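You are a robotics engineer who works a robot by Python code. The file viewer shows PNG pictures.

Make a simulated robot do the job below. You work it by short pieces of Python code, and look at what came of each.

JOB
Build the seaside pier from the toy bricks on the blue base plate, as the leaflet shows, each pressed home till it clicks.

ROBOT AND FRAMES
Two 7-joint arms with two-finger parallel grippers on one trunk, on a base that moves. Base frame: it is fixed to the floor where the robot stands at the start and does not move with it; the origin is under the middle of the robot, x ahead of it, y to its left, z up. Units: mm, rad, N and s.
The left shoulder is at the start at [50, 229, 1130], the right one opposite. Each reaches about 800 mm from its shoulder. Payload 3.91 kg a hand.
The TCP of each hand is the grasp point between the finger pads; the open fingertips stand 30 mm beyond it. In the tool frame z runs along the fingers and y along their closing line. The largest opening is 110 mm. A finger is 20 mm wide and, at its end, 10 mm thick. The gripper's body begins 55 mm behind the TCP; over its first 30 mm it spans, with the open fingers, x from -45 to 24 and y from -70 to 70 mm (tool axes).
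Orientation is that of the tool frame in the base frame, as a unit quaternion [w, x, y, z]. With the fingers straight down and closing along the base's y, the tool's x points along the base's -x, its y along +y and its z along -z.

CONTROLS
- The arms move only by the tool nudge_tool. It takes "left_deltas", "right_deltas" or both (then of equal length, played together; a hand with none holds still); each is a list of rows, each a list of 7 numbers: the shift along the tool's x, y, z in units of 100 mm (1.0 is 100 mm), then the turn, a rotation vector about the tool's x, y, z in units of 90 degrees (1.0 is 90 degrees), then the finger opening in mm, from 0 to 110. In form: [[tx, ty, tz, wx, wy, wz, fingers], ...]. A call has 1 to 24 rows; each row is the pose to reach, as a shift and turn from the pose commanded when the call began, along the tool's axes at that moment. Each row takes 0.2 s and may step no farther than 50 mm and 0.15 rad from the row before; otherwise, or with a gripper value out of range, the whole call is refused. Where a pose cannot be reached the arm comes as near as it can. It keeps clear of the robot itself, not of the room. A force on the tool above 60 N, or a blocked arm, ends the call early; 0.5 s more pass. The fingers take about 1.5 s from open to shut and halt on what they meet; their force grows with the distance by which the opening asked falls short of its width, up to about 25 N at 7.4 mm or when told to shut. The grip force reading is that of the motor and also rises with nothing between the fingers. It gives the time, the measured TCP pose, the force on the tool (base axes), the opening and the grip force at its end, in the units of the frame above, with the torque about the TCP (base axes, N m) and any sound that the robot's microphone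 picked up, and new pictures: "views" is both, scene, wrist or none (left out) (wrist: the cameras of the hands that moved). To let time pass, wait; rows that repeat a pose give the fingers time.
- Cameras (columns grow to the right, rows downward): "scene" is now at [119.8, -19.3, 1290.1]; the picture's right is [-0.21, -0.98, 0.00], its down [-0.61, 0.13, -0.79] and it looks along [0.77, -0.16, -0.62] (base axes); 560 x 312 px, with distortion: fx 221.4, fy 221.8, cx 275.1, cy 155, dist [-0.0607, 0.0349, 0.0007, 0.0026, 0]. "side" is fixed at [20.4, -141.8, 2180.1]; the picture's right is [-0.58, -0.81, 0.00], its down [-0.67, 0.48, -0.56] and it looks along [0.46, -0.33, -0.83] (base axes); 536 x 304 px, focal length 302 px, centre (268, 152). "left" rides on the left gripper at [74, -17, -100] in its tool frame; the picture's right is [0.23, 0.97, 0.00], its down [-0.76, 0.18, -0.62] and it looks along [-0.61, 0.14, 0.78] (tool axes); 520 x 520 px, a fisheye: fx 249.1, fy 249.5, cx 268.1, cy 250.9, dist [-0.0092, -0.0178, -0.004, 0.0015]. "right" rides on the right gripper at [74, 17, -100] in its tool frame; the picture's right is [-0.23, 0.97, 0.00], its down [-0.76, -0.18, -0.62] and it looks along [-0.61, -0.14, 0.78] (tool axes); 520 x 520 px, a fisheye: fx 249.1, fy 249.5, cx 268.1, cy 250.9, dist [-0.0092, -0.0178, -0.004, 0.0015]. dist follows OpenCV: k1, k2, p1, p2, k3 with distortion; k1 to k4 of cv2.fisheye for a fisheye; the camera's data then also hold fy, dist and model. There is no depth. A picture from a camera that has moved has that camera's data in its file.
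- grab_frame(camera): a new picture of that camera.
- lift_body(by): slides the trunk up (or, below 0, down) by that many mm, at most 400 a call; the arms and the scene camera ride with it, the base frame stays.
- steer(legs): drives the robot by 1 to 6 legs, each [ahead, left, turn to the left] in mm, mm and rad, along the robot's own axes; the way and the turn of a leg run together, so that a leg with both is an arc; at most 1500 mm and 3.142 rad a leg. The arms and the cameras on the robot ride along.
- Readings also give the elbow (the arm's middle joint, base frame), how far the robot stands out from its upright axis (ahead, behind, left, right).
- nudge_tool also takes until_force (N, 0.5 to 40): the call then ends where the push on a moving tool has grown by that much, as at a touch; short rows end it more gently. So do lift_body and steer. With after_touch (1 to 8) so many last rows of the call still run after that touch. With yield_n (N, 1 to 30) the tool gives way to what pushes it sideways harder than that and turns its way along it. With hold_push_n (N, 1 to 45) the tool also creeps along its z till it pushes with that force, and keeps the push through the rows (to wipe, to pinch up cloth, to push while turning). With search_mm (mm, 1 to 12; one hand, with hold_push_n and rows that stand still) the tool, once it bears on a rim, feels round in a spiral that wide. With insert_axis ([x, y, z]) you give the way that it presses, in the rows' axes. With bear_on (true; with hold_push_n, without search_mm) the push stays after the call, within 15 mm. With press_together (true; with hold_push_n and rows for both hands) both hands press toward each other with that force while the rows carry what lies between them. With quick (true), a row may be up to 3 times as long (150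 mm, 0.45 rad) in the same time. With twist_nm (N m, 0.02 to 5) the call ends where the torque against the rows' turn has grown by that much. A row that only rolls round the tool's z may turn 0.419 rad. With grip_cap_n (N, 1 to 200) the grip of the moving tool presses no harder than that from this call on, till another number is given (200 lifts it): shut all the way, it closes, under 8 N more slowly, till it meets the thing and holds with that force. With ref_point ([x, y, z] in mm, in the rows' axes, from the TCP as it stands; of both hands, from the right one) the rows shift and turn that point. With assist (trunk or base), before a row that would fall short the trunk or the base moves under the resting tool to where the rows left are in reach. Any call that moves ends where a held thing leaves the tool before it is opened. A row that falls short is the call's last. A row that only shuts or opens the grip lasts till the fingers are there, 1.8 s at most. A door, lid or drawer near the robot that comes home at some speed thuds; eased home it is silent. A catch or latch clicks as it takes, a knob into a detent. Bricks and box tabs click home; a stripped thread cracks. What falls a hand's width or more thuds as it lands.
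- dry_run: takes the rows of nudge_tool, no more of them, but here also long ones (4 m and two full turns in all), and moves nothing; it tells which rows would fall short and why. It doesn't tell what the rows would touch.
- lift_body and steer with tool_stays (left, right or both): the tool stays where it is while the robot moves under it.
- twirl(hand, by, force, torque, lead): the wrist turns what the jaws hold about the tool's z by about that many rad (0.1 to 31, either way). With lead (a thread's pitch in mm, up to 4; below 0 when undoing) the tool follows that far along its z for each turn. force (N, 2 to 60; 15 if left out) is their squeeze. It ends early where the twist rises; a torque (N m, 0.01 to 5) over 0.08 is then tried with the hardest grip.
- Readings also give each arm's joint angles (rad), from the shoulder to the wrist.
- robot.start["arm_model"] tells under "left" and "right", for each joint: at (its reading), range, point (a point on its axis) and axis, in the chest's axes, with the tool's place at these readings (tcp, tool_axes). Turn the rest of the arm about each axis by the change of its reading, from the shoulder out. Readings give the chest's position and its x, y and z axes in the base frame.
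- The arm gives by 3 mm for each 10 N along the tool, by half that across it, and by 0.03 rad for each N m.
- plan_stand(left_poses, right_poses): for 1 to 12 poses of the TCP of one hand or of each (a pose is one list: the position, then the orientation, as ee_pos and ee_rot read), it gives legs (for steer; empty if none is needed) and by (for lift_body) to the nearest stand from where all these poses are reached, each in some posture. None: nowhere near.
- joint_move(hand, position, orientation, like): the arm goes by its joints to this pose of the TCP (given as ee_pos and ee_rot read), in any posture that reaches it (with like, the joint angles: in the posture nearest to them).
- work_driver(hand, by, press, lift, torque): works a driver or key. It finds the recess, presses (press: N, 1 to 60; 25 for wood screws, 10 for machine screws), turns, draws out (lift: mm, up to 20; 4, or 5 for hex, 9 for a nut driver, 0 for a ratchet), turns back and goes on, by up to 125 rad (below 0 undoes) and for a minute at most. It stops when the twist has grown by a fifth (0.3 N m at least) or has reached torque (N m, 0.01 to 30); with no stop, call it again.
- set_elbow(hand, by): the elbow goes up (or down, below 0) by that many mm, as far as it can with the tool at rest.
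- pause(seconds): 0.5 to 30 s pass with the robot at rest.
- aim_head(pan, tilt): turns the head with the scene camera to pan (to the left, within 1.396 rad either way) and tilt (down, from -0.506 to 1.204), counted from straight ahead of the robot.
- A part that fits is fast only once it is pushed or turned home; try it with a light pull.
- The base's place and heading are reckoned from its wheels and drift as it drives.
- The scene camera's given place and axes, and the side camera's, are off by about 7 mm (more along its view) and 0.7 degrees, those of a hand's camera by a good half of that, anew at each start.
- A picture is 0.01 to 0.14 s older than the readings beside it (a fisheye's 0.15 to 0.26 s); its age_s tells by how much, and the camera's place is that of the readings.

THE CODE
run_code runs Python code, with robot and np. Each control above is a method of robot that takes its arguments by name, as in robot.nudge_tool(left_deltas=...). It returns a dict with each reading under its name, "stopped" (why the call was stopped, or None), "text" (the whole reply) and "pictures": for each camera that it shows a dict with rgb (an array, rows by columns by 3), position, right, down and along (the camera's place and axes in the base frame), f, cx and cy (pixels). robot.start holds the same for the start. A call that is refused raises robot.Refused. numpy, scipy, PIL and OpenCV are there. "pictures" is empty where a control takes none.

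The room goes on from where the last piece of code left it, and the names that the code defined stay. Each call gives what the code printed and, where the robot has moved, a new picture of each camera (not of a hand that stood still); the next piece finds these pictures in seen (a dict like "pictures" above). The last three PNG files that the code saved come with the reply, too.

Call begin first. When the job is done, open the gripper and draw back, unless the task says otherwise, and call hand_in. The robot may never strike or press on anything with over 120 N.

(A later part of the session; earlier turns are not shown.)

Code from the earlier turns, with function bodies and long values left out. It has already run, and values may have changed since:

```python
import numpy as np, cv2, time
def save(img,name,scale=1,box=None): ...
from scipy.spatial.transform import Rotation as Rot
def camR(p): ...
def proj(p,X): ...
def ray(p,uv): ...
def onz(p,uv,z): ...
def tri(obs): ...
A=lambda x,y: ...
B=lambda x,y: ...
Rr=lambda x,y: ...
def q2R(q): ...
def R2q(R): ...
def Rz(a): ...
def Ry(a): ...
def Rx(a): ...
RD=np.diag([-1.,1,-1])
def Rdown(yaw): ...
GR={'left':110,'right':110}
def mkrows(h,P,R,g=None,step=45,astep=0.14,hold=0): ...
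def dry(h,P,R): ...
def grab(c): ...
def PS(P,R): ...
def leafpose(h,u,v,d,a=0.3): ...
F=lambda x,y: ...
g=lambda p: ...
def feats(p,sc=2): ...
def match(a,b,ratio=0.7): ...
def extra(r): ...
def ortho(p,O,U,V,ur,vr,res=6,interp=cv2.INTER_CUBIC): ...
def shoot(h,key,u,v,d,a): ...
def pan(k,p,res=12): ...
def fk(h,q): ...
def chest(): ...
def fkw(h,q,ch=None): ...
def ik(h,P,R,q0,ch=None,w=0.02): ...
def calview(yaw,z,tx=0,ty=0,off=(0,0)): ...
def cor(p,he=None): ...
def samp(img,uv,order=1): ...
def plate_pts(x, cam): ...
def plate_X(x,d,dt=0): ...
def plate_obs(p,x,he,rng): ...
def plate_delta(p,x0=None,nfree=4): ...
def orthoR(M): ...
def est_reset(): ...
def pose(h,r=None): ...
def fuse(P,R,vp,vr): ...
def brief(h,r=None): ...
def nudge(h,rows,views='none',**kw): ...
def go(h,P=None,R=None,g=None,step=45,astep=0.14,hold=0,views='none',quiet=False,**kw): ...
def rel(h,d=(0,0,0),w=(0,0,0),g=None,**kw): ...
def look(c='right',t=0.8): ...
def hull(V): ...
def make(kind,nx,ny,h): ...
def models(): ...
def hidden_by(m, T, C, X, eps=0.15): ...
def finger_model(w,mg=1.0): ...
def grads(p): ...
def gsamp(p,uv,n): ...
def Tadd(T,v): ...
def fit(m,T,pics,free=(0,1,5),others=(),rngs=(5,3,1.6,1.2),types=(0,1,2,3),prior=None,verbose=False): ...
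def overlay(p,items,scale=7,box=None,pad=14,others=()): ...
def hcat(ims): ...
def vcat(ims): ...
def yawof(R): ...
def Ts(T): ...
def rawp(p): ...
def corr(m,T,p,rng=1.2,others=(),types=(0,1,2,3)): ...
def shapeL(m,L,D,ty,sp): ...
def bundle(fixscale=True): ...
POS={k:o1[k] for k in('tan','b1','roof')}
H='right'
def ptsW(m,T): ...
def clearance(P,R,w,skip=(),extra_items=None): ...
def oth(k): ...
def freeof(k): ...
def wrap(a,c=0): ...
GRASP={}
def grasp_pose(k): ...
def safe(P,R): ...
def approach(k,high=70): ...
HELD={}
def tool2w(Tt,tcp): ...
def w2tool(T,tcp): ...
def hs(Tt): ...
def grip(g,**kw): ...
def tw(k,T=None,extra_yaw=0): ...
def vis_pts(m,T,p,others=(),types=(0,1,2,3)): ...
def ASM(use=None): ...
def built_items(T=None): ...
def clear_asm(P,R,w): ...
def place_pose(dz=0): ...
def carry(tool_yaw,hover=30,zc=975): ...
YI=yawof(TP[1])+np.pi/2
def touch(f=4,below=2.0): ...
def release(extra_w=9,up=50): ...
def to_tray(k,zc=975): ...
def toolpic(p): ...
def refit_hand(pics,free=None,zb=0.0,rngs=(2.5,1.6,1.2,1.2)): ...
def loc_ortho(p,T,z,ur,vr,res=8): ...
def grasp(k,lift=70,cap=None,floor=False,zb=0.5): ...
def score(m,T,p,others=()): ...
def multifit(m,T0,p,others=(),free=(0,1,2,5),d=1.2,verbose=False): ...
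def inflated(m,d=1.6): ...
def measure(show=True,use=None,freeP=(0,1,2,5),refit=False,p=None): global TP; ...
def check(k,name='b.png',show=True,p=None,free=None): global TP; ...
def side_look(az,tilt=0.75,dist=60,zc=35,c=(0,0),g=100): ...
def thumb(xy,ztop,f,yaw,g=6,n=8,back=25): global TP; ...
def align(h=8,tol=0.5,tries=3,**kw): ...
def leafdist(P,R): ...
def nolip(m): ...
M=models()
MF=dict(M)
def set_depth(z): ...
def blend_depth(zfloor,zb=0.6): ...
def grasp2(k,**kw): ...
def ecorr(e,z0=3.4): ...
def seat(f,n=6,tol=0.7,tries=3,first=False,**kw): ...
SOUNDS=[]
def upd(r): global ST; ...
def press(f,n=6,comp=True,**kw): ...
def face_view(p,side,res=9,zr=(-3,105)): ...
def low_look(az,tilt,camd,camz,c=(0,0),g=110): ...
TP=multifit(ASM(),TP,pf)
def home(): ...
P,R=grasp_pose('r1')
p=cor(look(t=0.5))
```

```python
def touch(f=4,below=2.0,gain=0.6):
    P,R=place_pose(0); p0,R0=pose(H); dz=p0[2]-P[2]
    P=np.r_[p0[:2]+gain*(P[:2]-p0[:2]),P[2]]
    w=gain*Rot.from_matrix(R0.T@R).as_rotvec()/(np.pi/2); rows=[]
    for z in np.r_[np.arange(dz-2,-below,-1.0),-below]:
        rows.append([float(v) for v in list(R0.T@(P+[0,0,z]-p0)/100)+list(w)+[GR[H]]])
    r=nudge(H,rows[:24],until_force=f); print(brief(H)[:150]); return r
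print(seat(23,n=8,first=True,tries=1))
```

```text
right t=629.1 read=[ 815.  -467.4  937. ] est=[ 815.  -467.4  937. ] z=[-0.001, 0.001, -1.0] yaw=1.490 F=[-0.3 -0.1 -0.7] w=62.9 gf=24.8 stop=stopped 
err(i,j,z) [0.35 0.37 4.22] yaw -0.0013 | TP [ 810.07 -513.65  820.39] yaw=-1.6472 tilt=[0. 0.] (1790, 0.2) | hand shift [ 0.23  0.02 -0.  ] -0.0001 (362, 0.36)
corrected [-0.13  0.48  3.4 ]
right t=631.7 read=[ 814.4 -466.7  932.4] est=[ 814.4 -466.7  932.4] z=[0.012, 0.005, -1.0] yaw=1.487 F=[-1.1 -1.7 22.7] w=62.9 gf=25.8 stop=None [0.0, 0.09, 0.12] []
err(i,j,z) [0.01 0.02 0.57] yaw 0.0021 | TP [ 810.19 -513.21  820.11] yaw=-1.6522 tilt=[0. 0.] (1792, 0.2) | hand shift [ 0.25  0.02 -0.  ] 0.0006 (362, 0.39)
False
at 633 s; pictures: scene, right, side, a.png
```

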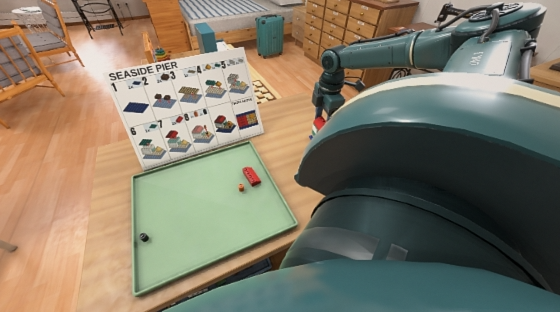

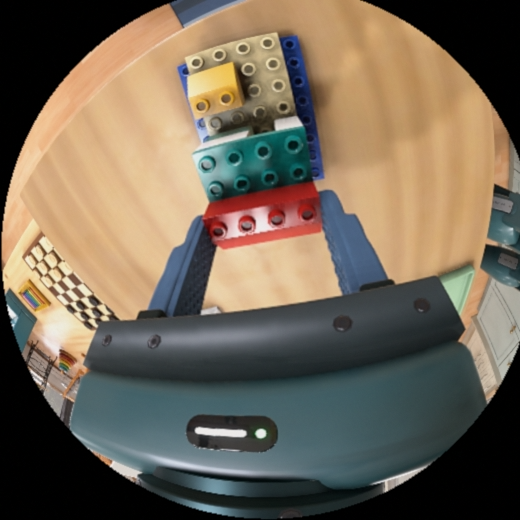

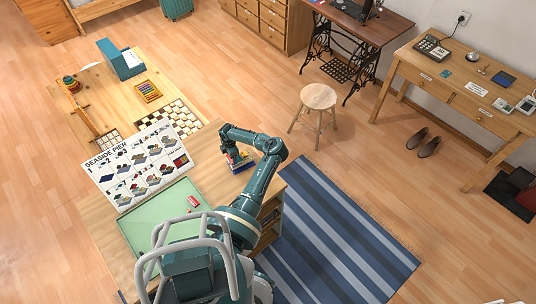

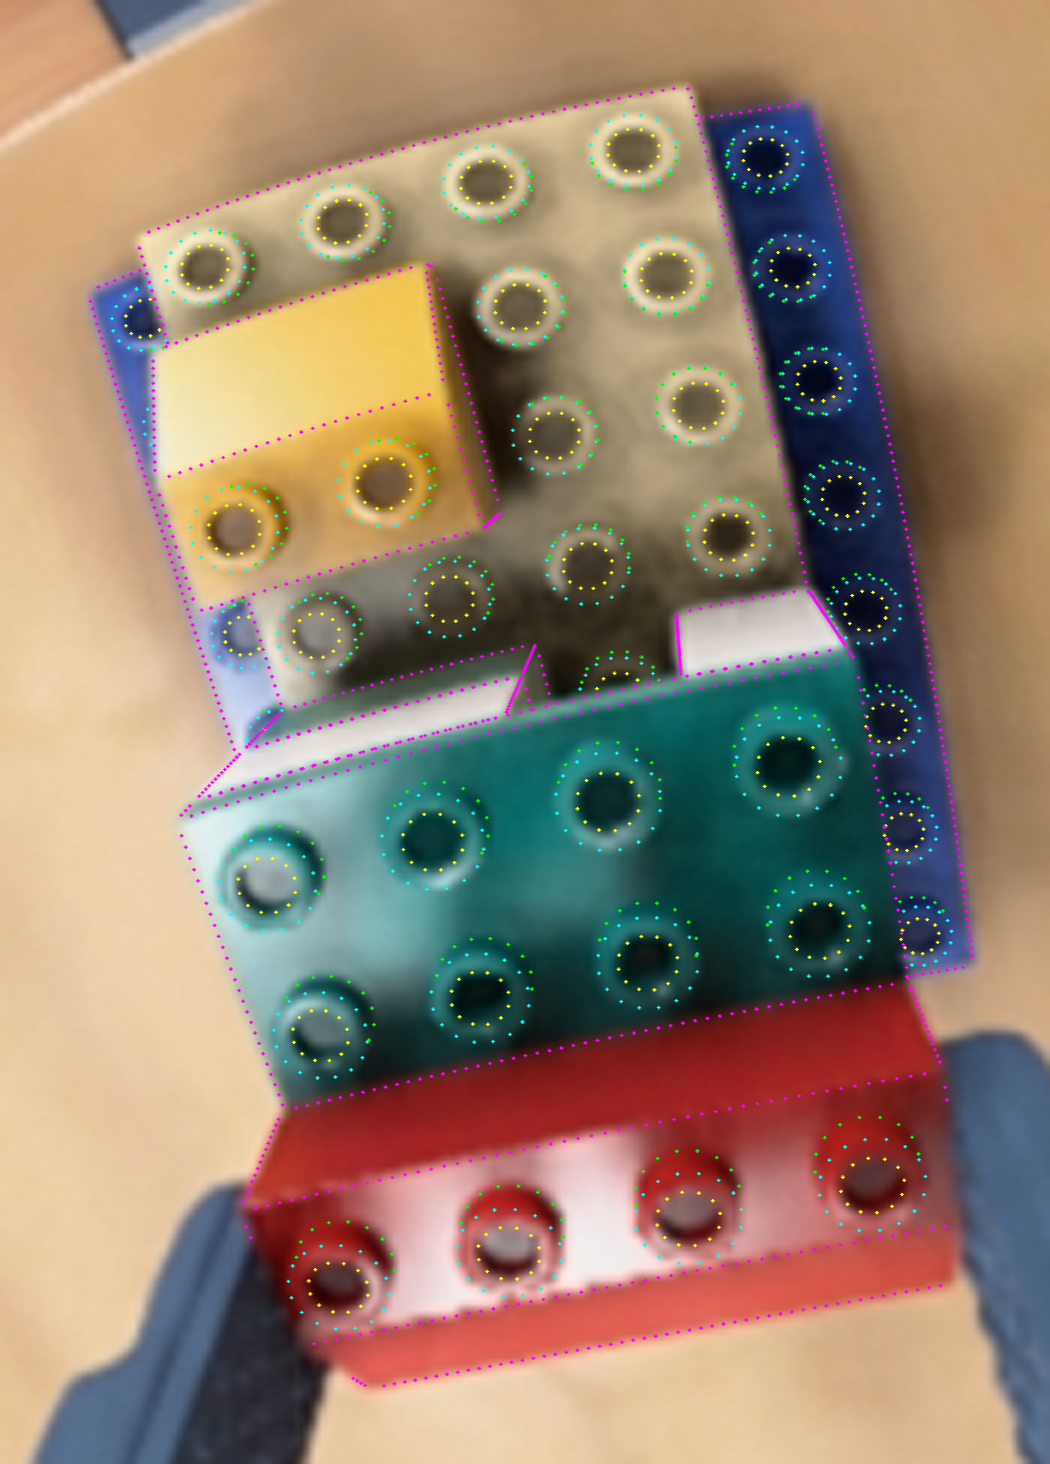

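```python
r=press(26,n=6,comp=False); e,ey=measure(show=False); print(SOUNDS)
```

```text
>>> 633.9 heard: click
right t=633.9 read=[ 814.5 -466.7  932. ] est=[ 814.5 -466.7  932. ] z=[0.009, 0.002, -1.0] yaw=1.487 F=[-1.1 -0.9 25.6] w=62.6 gf=24.8 stop=None [-0.03, 0.21, 0.03] ['heard: click']
err(i,j,z) [-0.02  0.09  0.1 ] yaw 0.0014 | TP [ 810.18 -513.28  820.18] yaw=-1.6521 tilt=[0. 0.] (1796, 0.2) | hand shift [ 0.15 -0.09  0.  ] -0.0031 (361, 0.4)
[(572.7, 'heard: click'), (633.9, 'heard: click')]
at 635 s; pictures: scene, side
```

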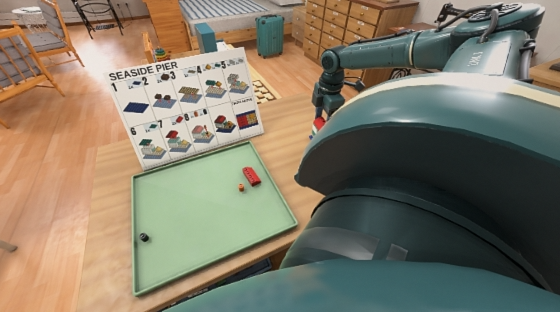

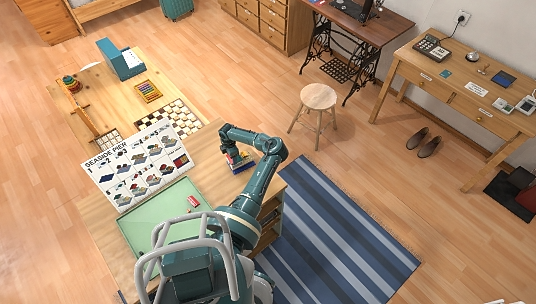

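```python
release()
GRASP['r2']=dict(dyaw=np.pi,tip=4.5,open=76,dx=-1)
P,R=grasp_pose('r2'); print(clearance(P,R,76,skip=('r2',)),leafdist(P,R))
to_tray('r2',zc=1005); approach('r2')
```

```text
right t=636.9 read=[ 814.9 -468.4  932.7] est=[ 813.89 -466.96  932.61] z=[0.009, 0.002, -1.0] yaw=1.489 F=[ 0.2 -0.2 -0.3] w=71.6 gf=0.0 stop=None []
check r1 [-0.08  0.13 -0.36] 0.001 tilt [0. 0.] (364, 0.2) TP [ 811.99 -514.29  820.7 ] yaw=-1.6515 tilt=[0. 0.]
[(30.0, 'orange'), (234.3, 'base'), (270.6, 'black')] 100.4527748831303
clearance [(30.0, 'orange'), (234.3, 'base'), (270.6, 'black')]
[ 750.88 -203.56  826.  ] yaw=-1.3854 tilt=[0. 0.] (365, 0.2)
[ 750.5  -203.42  826.  ] yaw=-1.3863 tilt=[0. 0.] (721, 0.29) right t=647.4 read=[ 749.9 -201.6  894.5] est=[ 750.07 -202.25  895.14] z=[-0.0, 0.002, -1.0] yaw=1.757 F=[-0.2 -0.4  0.6] w=75.6 gf=0.1 stop=None [0.829, 1.286, -1.127, 1.909, 1.297, -1.375, -0.574]
at 647 s; pictures: scene, right, side, b.png, a.png
```

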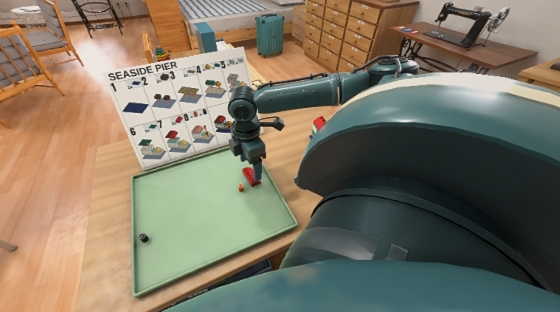

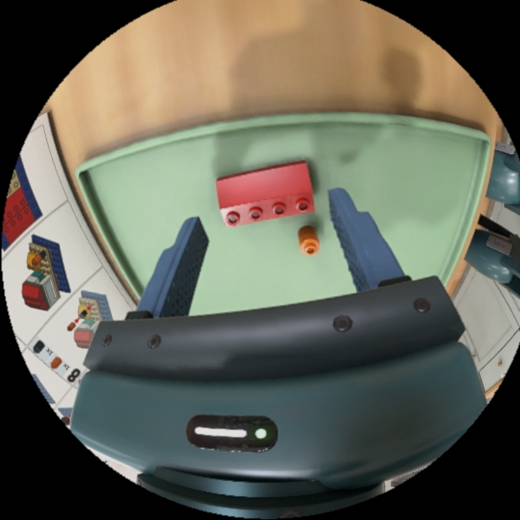

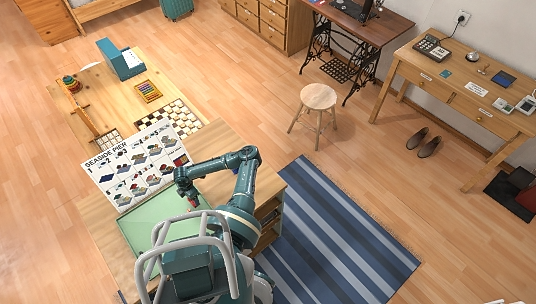

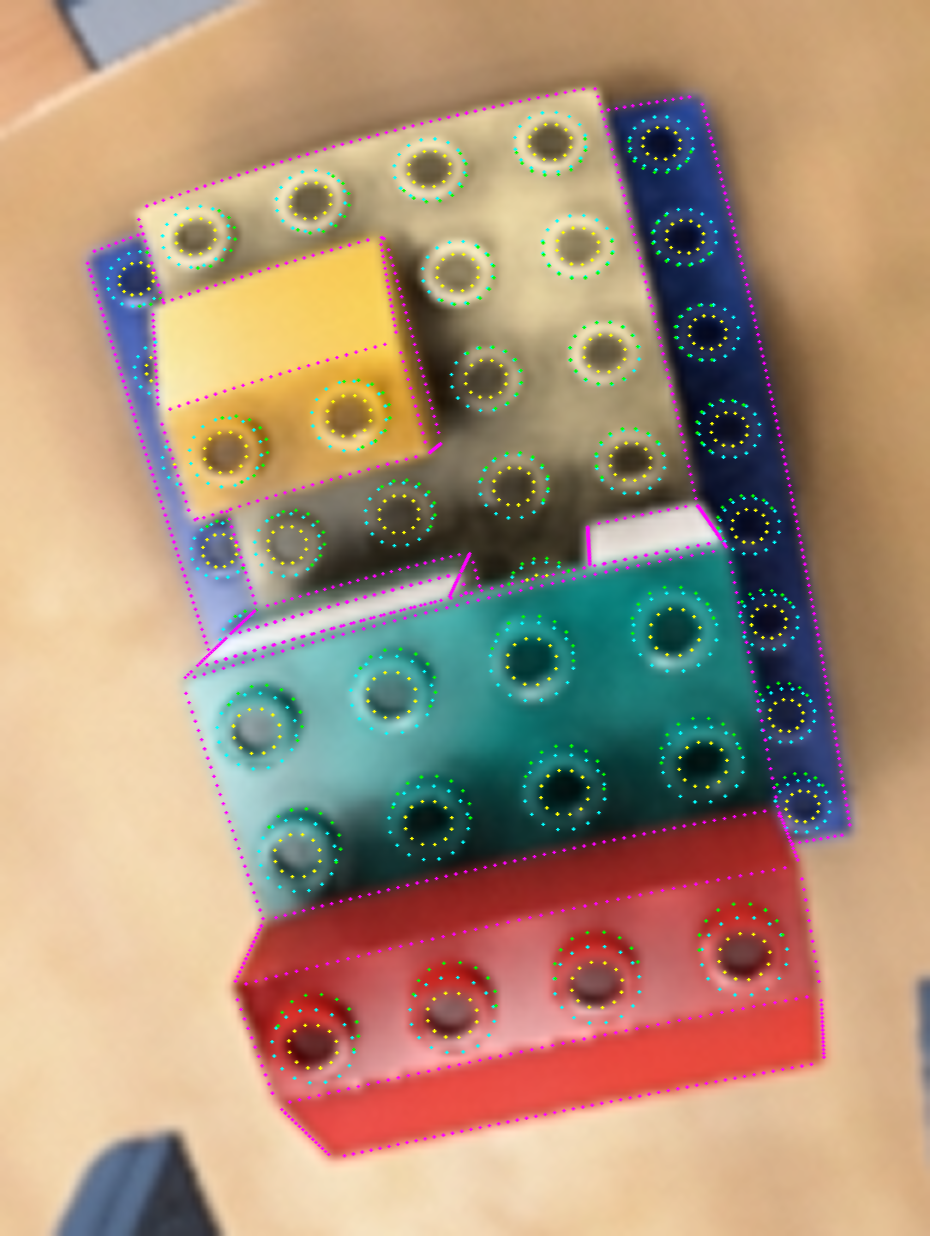

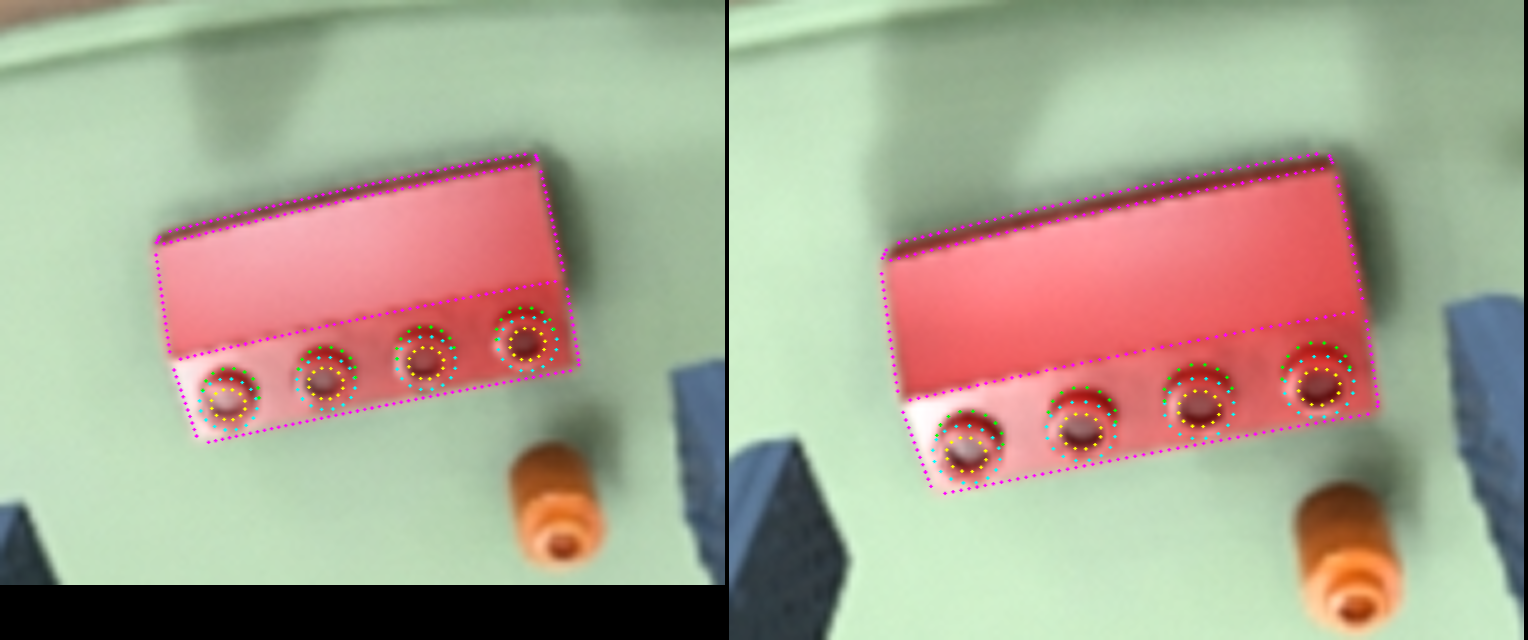

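```python
if grasp('r2',zb=0.4):
    carry(YI+np.pi/2,hover=40,zc=1005); measure(show=False); refit_hand(HELD['pics'],zb=0.4,rngs=(1.6,1.2,1.2))
    P,R=place_pose(30); go(H,P+TP[1][:,0]*3,R,quiet=True); measure(show=False)
    P,R=place_pose(9); go(H,P+TP[1][:,0]*2.5,R,step=4,until_force=4,quiet=True); measure()
```

```text
right t=651.3 read=[ 750.7 -202.7  859.7] est=[ 749.97 -203.07  860.58] z=[-0.001, 0.002, -1.0] yaw=1.757 F=[0.4 0.3 0.2] w=62.9 gf=25.1 stop=None []
inhand [ 0.37  0.15 34.58] yaw=3.1346 tilt=[2.3 1.1] (343, 0.2)
right t=653.9 read=[ 751.2 -201.6  929.9] est=[ 750.12 -202.59  930.6 ] z=[-0.001, 0.003, -1.0] yaw=1.758 F=[0.6 0.  0. ] w=62.9 gf=24.6 stop=None
inhand [-0.13 -0.03 35.28] yaw=3.1317 tilt=[-4.3  7.9] (339, 0.21)
inhand [ 0.19  0.1  34.87] yaw=3.1358 tilt=[2.3 1.1] (336, 0.27)
place [ 813.39 -498.16  932.37] 1.4958878739530248 clear [(3.4, 'roof'), (5.9, 'r1'), (8.0, 'win')] [(6.4, 'roof'), (7.3, 'r1'), (10.3, 'win')]
right t=658.4 read=[ 812.7 -498.   972.8] est=[ 813.39 -498.16  972.37] z=[-0.0, -0.0, -1.0] yaw=1.496 F=[ 0.   0.3 -0.3] w=62.9 gf=24.6 stop=None [0.873, 1.81, -1.213, 1.464, 1.763, -1.269, -1.255]
err(i,j,z) [-0.28 -0.66 41.96] yaw -0.0063 | TP [ 811.63 -514.55  819.48] yaw=-1.6500 tilt=[0. 0.] (1605, 0.26) | hand shift [-0.11 -0.07 -0.  ] 0.0025 (337, 0.21)
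inhand [ 0.16  0.07 34.82] yaw=3.1367 tilt=[2.3 1.1] (665, 0.21)
err(i,j,z) [ 3.35 -0.04 29.72] yaw 0.0031 | TP [ 811.75 -513.68  820.04] yaw=-1.6522 tilt=[0. 0.] (1634, 0.3) | hand shift [ 0.05 -0.    0.  ] 0.0006 (315, 0.29)
err(i,j,z) [2.68 0.09 8.49] yaw 0.004 | TP [ 811.64 -513.75  820.76] yaw=-1.6540 tilt=[0. 0.] (1729, 0.3) | hand shift [-0.01  0.01 -0.  ] 0.0001 (316, 0.29)
at 663 s; pictures: scene, right, side, a.png
```

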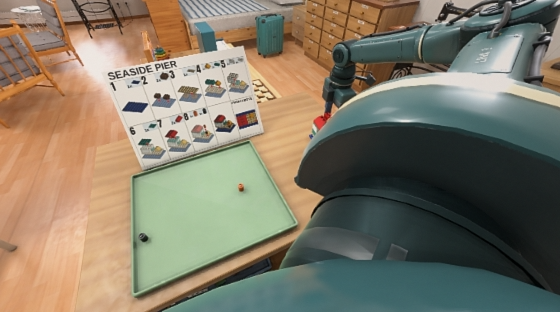

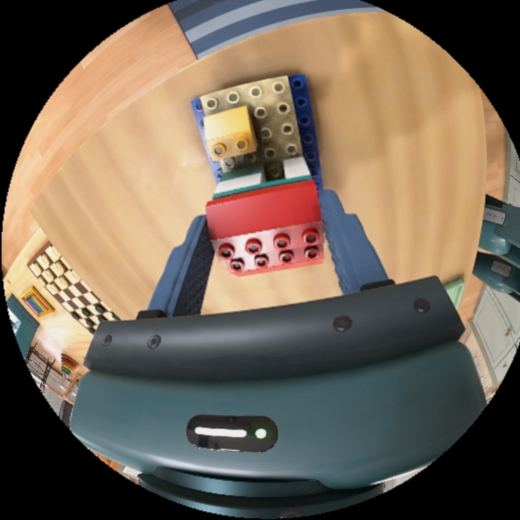

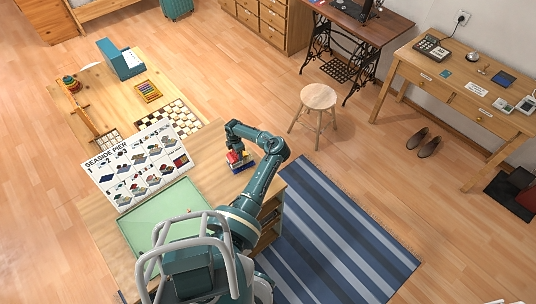

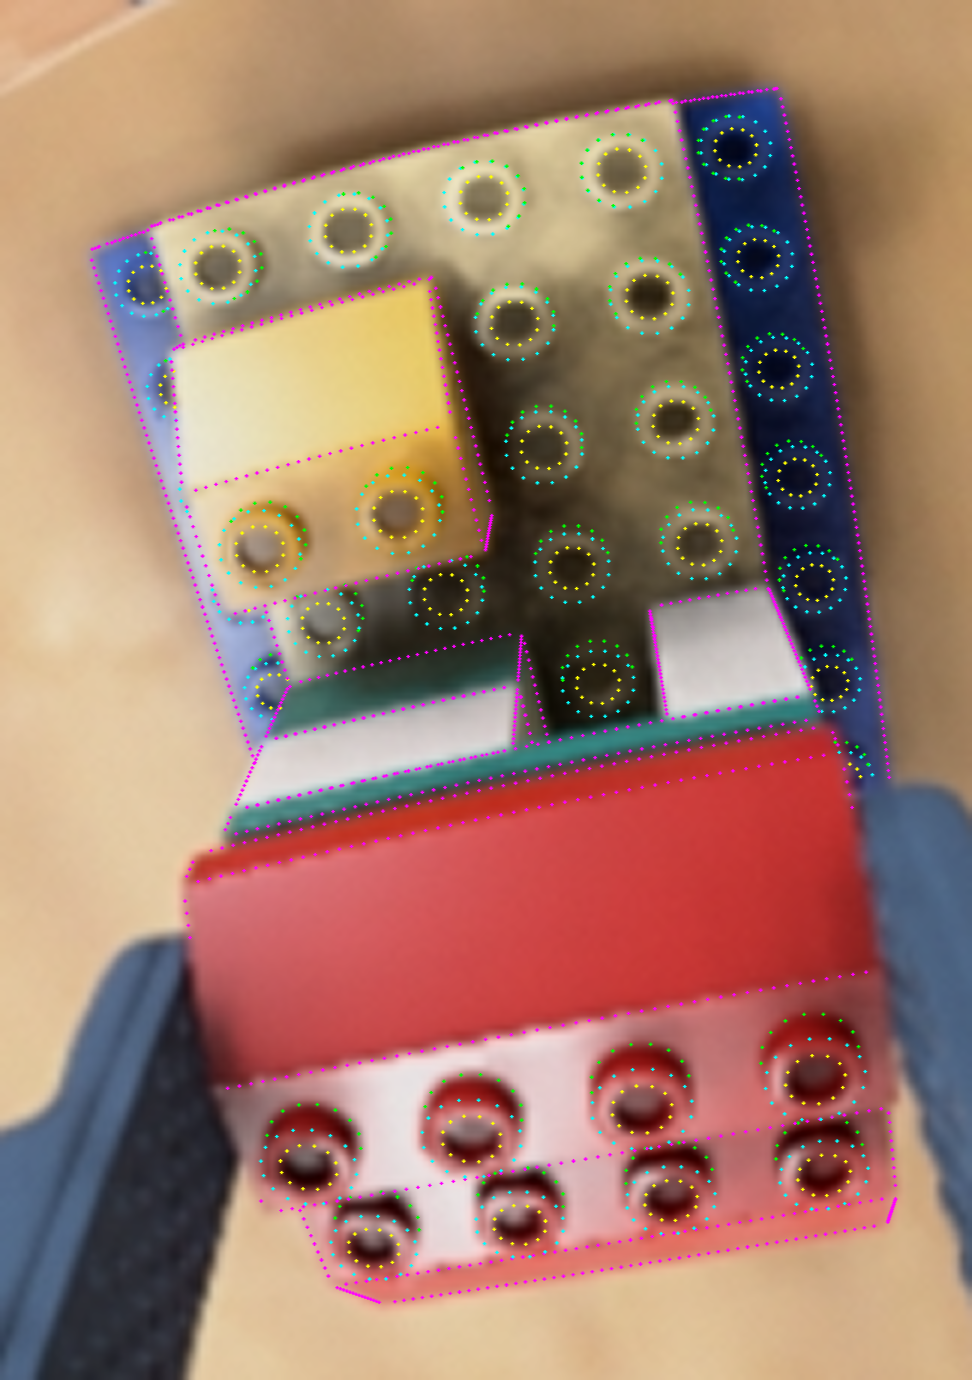

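```python
HELD['T']=(HELD['T'][0],RD@Rz(0.003)@RD@HELD['T'][1]); print(hs(HELD['T']))
P,R=place_pose(7.3); go(H,P,R,step=1.0,until_force=4,quiet=True); e,ey=measure(show=False)
if np.hypot(*e[:2])<1.1: print(seat(25,n=8,first=True,tries=1))
```

```text
inhand [ 0.16  0.07 34.82] yaw=3.1397 tilt=[2.3 1.1]
err(i,j,z) [-0.07  0.02  7.4 ] yaw -0.0017 | TP [ 811.7  -514.19  820.8 ] yaw=-1.6522 tilt=[0. 0.] (1710, 0.3) | hand shift [ 0.02 -0.   -0.  ] -0.0038 (316, 0.25)
right t=666.4 read=[ 814.1 -498.3  934.7] est=[ 814.1 -498.3  934.7] z=[0.001, -0.004, -1.0] yaw=1.490 F=[ 0.5  0.8 -0.1] w=62.9 gf=24.8 stop=stopped 
err(i,j,z) [-0.21  0.13  2.93] yaw 0.0023 | TP [ 811.96 -515.07  820.75] yaw=-1.6557 tilt=[0. 0.] (1692, 0.3) | hand shift [0.05 0.03 0.  ] -0.0045 (322, 0.29)
corrected [0.06 0.08 3.4 ]
right t=669.0 read=[ 812.9 -498.   931.7] est=[ 812.9 -498.   931.7] z=[0.011, -0.0, -1.0] yaw=1.487 F=[-1.1 -0.8 23.1] w=62.9 gf=24.7 stop=None [0.07, 0.13, 0.02] []
err(i,j,z) [-0.21  0.23 -0.42] yaw 0.0006 | TP [ 811.37 -514.32  821.06] yaw=-1.6565 tilt=[0. 0.] (1725, 0.3) | hand shift [-0.11 -0.04  0.  ] -0.0047 (340, 0.27)
False
at 670 s; pictures: scene, right, side, a.png
```

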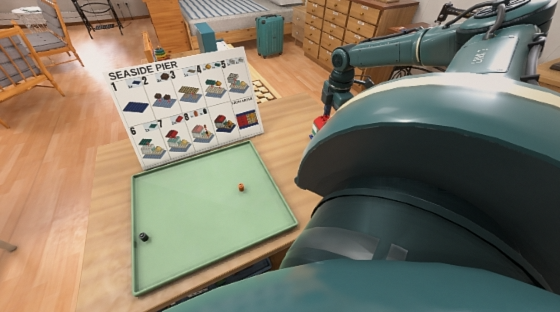

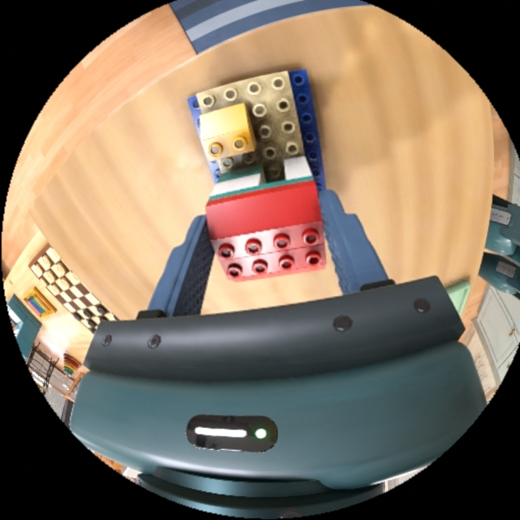

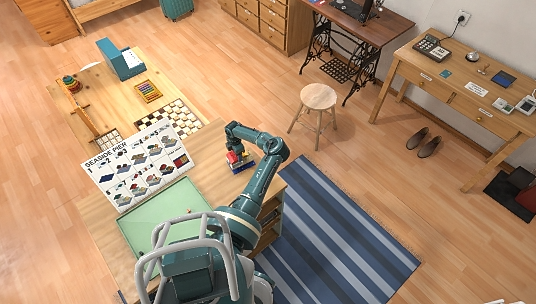

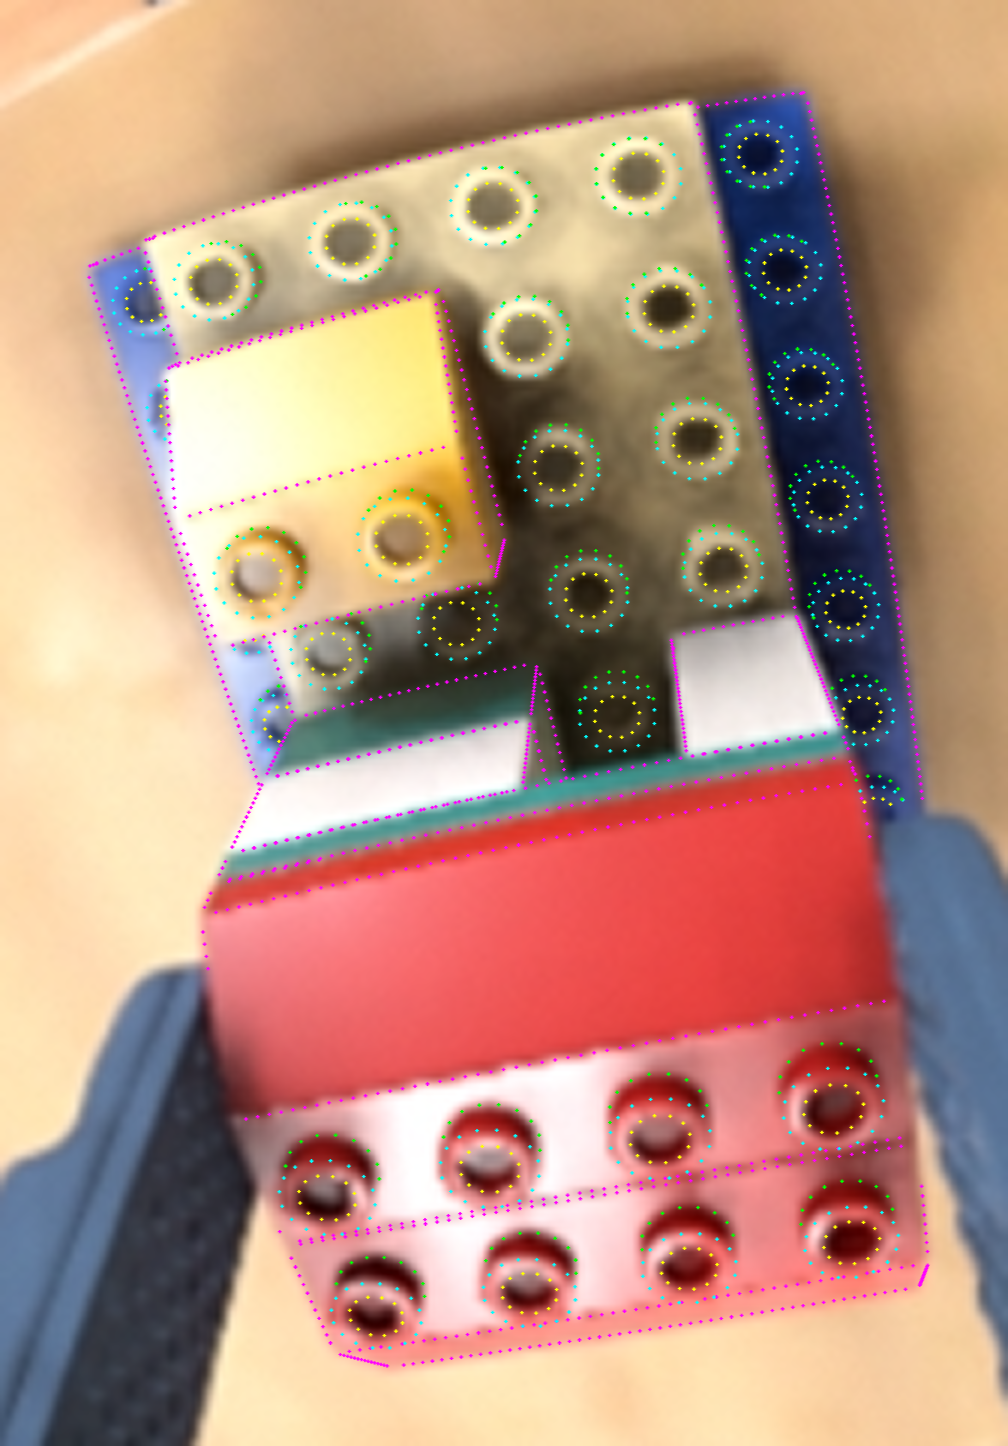

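```python
r=press(27,n=6,comp=False); e,ey=measure(show=False); print(SOUNDS)
```

```text
>>> 671.2 heard: click
right t=671.2 read=[ 813.7 -497.7  930.9] est=[ 813.7 -497.7  930.9] z=[0.013, -0.002, -1.0] yaw=1.482 F=[-1.7  0.4 25.9] w=62.9 gf=24.7 stop=None [0.02, 0.12, -0.02] ['heard: click']
err(i,j,z) [-0.26  0.28 -1.58] yaw -0.0028 | TP [ 812.56 -514.1   821.38] yaw=-1.6569 tilt=[0. 0.] (1747, 0.27) | hand shift [-0.55 -0.22  0.  ] -0.0069 (321, 0.28)
[(572.7, 'heard: click'), (633.9, 'heard: click'), (671.2, 'heard: click')]
at 672 s; pictures: scene, side
```

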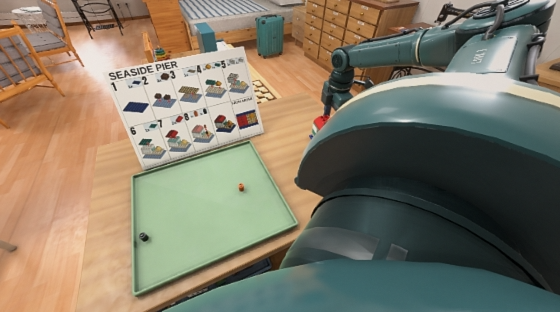

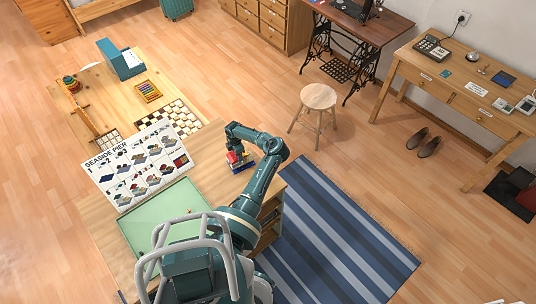

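```python
release()
GRASP['black']=dict(dyaw=1.65,tip=6.5,open=28)
P,R=grasp_pose('black'); print(clearance(P,R,28,skip=('black',)),leafdist(P,R))
to_tray('black',zc=1005); approach('black')
p=cor(look(t=0.5)); T=POS['black']; Rt=pose(H)[1]
im=ortho(p,T[0]+[0,0,12],Rt[:,1],Rt[:,0],(-45,45),(-40,30),8)
for sg in(1,-1): cv2.rectangle(im,(int((45+sg*14)*8),(30-10)*8),(int((45+sg*25.5)*8),(30+10)*8),(255,0,0),2)
save(im,'c.png')
```

```text
right t=674.2 read=[ 815.7 -497.9  931.1] est=[ 813.88 -497.71  931.42] z=[0.013, -0.002, -1.0] yaw=1.484 F=[-0.9  0.2 -0.3] w=71.8 gf=0.1 stop=None []
check r2 [0.   0.11 0.13] 0.0014 tilt [0. 0.] (317, 0.23) TP [ 813.56 -515.16  820.06] yaw=-1.6549 tilt=[0. 0.]
[(245.1, 'orange'), (538.7, 'base')] 157.86470233587912
clearance [(245.1, 'orange'), (538.7, 'base')]
[655.96  99.48 826.  ] yaw=0.0000 tilt=[0. 0.] (118, 0.26)
[655.93  99.51 826.  ] yaw=0.0000 tilt=[0. 0.] (239, 0.3) right t=685.6 read=[656.7 100.2 896.2] est=[655.71  99.53 897.15] z=[0.003, -0.001, -1.0] yaw=1.647 F=[0.  0.4 0.1] w=27.9 gf=0.0 stop=None [1.086, 0.36, -1.29, 1.52, 1.11, -1.639, 0.016]
at 686 s; pictures: scene, right, side, b.png, a.png, c.png
```

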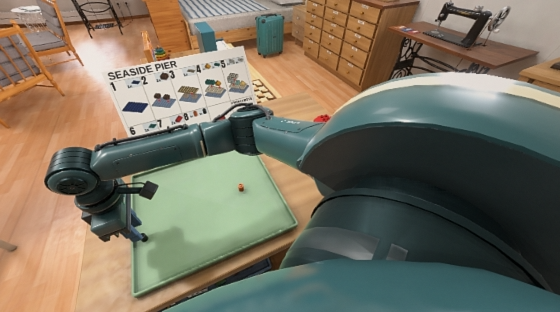

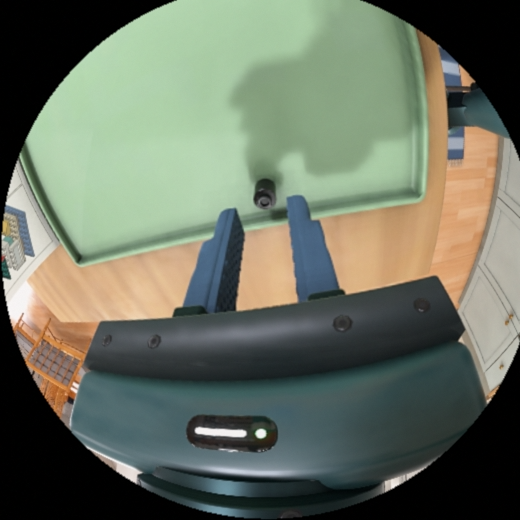

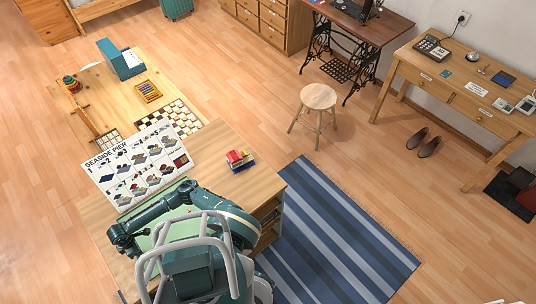

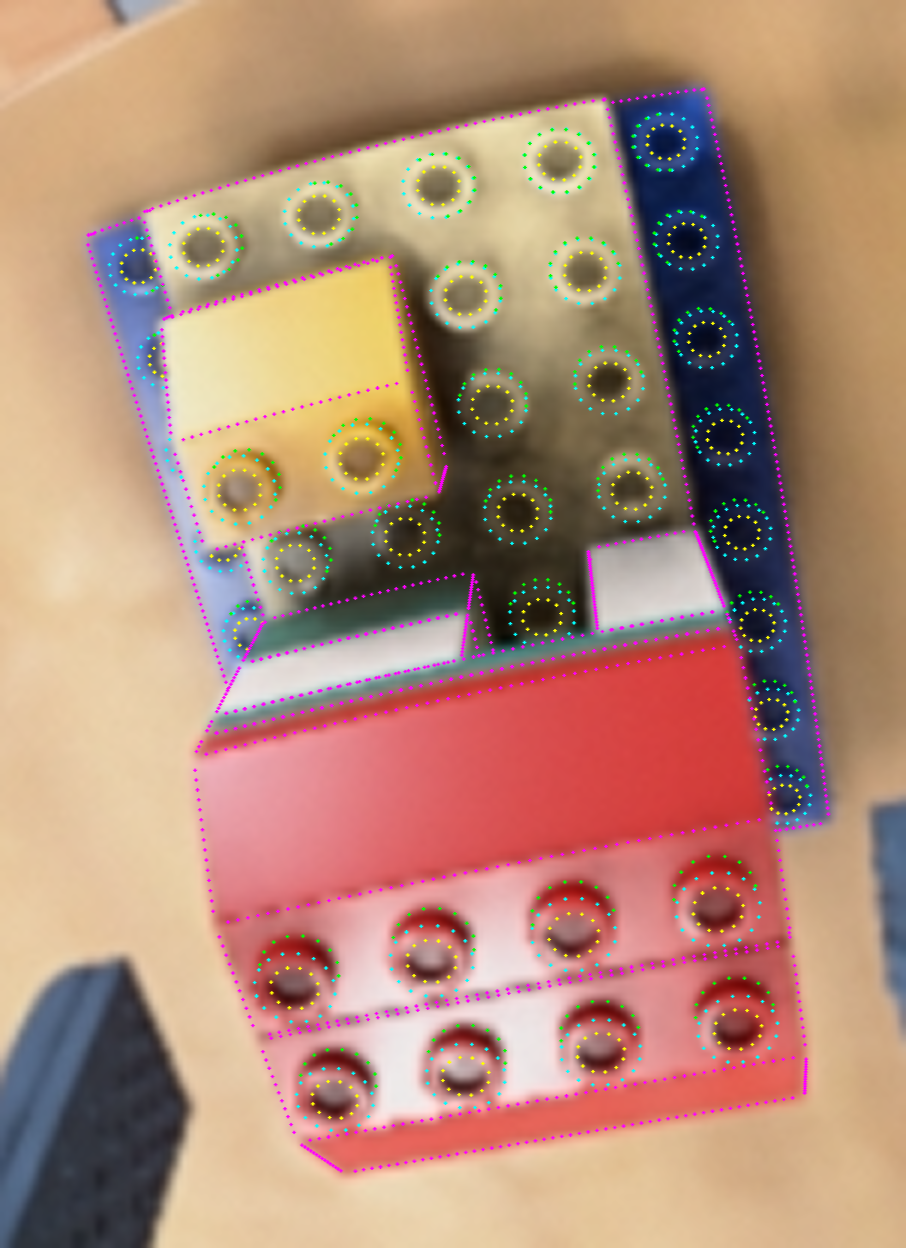

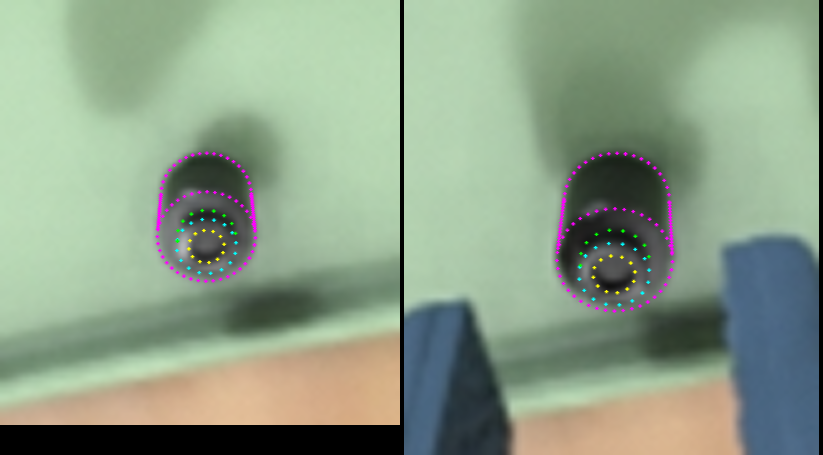

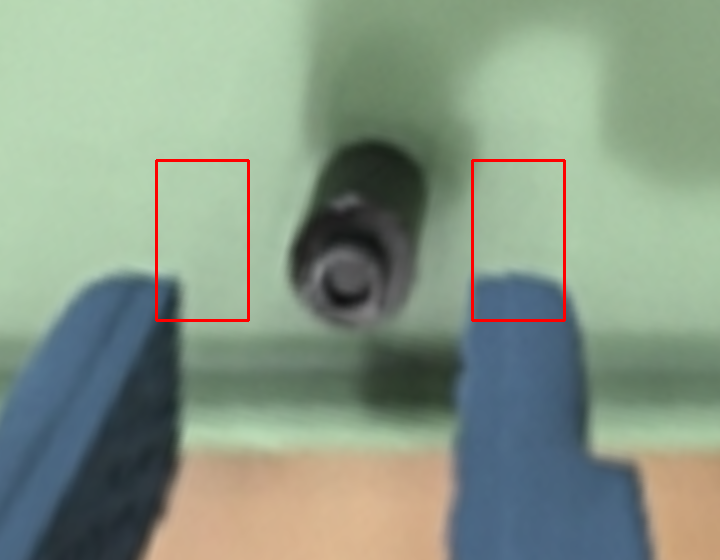

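```python
if grasp('black',zb=0.3):
    t=HELD['T'][0]; print('visual',t)
    carry(YI+np.pi/2,hover=30,zc=1005); measure(show=False); refit_hand(HELD['pics'],zb=0.3,rngs=(1.6,1.2,1.2))
    set_depth(0.5*(HELD['T'][0][2]+37.0)); HELD['T']=(HELD['T'][0]*[1,0.3,1],HELD['T'][1])
    align(h=8.5,tries=2)
```

```text
right t=689.9 read=[658.3 100.5 861.5] est=[656.51  99.91 862.02] z=[-0.0, -0.001, -1.0] yaw=1.650 F=[0.  0.4 0.7] w=14.2 gf=25.0 stop=None []
inhand [ 0.18  0.42 36.02] yaw=-1.6497 tilt=[-0.5  0.3] (51, 0.31)
right t=692.5 read=[657.2 100.3 931.6] est=[656.62  99.63 931.93] z=[-0.001, -0.001, -1.0] yaw=1.649 F=[-0.1  0.2  0.3] w=14.2 gf=25.0 stop=None
inhand [-2.76 -0.61 41.25] yaw=-1.6496 tilt=[22.3  2.3] (55, 0.17)
inhand [-1.89 -0.34 39.41] yaw=-1.6497 tilt=[-0.5  0.3] (55, 0.18)
visual [-1.89 -0.34 39.41]
place [ 784.48 -570.81  891.47] 1.5058940677242312 clear [(5.5, 'tan'), (6.1, 'yel'), (12.3, 'b2')] [(2.8, 'yel'), (5.5, 'tan'), (12.3, 'b2')]
right t=699.2 read=[ 786.7 -570.1  917.8] est=[ 784.48 -570.81  921.47] z=[-0.0, 0.0, -1.0] yaw=1.506 F=[-0.1 -0.3  0.7] w=14.2 gf=25.2 stop=None [1.007, 1.827, -1.569, 1.319, 1.868, -1.087, -1.511]
err(i,j,z) [-0.82  0.83 27.18] yaw 0.0083 | TP [ 814.24 -515.95  820.23] yaw=-1.6573 tilt=[0. 0.] (726, 0.21) | hand shift [-0.   -0.07 -0.  ] 0.0 (52, 0.24)
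inhand [-2.28 -0.51 40.07] yaw=-1.6497 tilt=[-0.5  0.3] (103, 0.2)
inhand [-1.39 -0.51 38.54] yaw=-1.6497 tilt=[-0.5  0.3]
err(i,j,z) [0.2  0.59 8.25] yaw -0.0022 | TP [ 813.83 -515.49  820.54] yaw=-1.6554 tilt=[0. 0.] (570, 0.25) | hand shift [ 0.03 -0.04 -0.  ] 0.0 (50, 0.3)
err(i,j,z) [-0.12 -0.83  7.38] yaw -0.0001 | TP [ 814.51 -515.63  820.24] yaw=-1.6566 tilt=[0. 0.] (577, 0.23) | hand shift [-0.02 -0.03 -0.  ] 0.0 (51, 0.27)
at 703 s; pictures: scene, right, side, a.png
```

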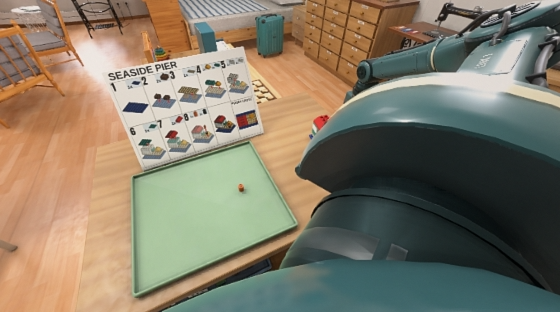

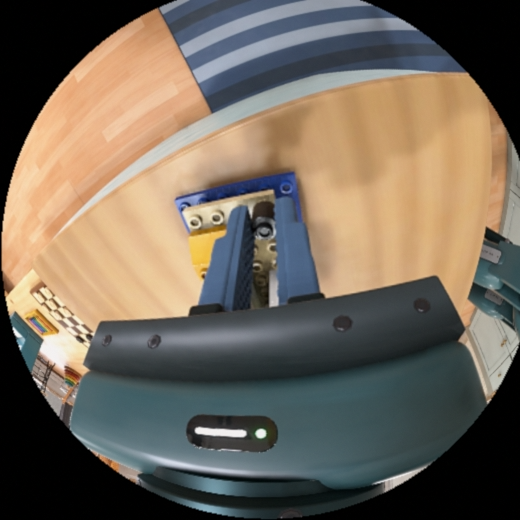

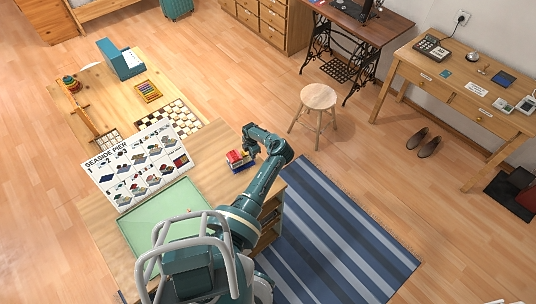

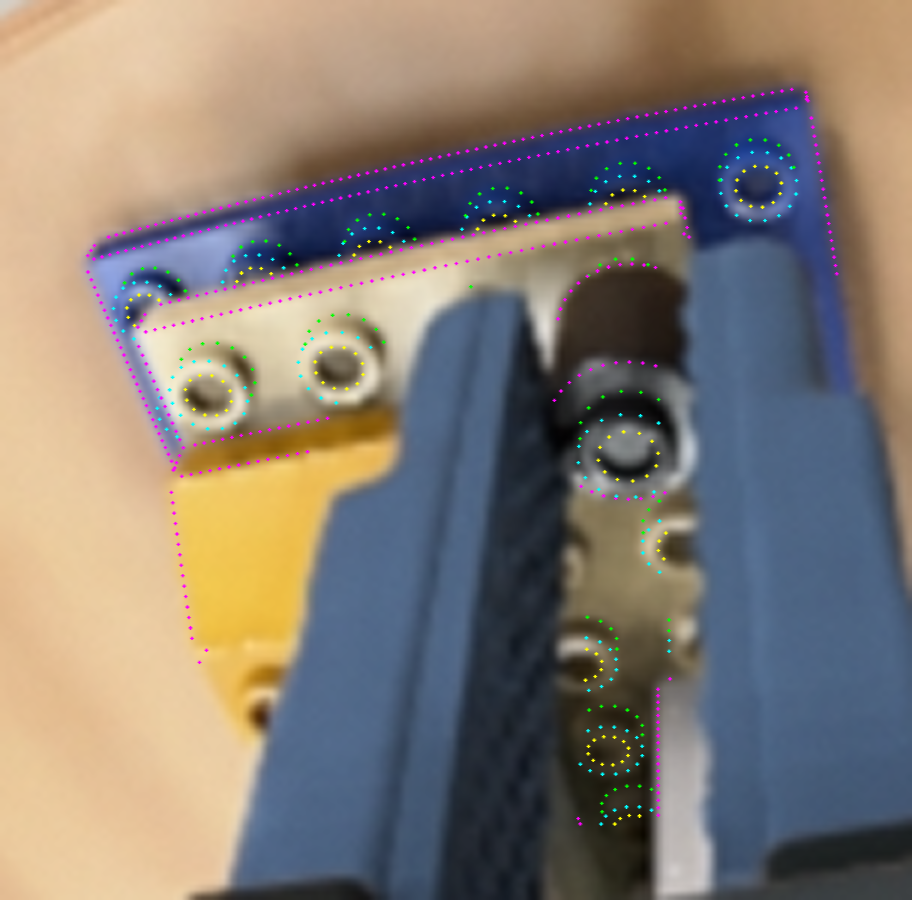

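```python
set_depth(37.3); HELD['T']=(HELD['T'][0]*[1,0,1]+[0,0.1,0],HELD['T'][1])
go(H,*place_pose(8.5),quiet=True); e,ey=measure(show=False)
touch(f=2.5); e,ey=measure(); print('corrected',ecorr(e))
```

```text
inhand [-0.67 -0.15 37.3 ] yaw=-1.6497 tilt=[-0.5  0.3]
err(i,j,z) [-0.21  0.26  8.48] yaw -0.0 | TP [ 813.76 -515.53  820.28] yaw=-1.6572 tilt=[0. 0.] (563, 0.28) | hand shift [-0.01 -0.13 -0.  ] 0.0 (49, 0.31)
right t=706.3 read=[ 786.1 -568.3  890.8] est=[ 786.1 -568.3  890.8] z=[-0.001, -0.001, -1.0] yaw=1.503 F=[ 0.4  1.  -0.1] w=14.2 gf=24.5 stop=stopped
err(i,j,z) [-0.76  0.07  1.93] yaw -0.0011 | TP [ 813.71 -515.44  819.91] yaw=-1.6566 tilt=[0. 0.] (561, 0.27) | hand shift [0.09 0.11 0.  ] 0.0 (48, 0.4)
corrected [ 0.09 -0.1   3.4 ]
at 707 s; pictures: scene, right, side, a.png
```

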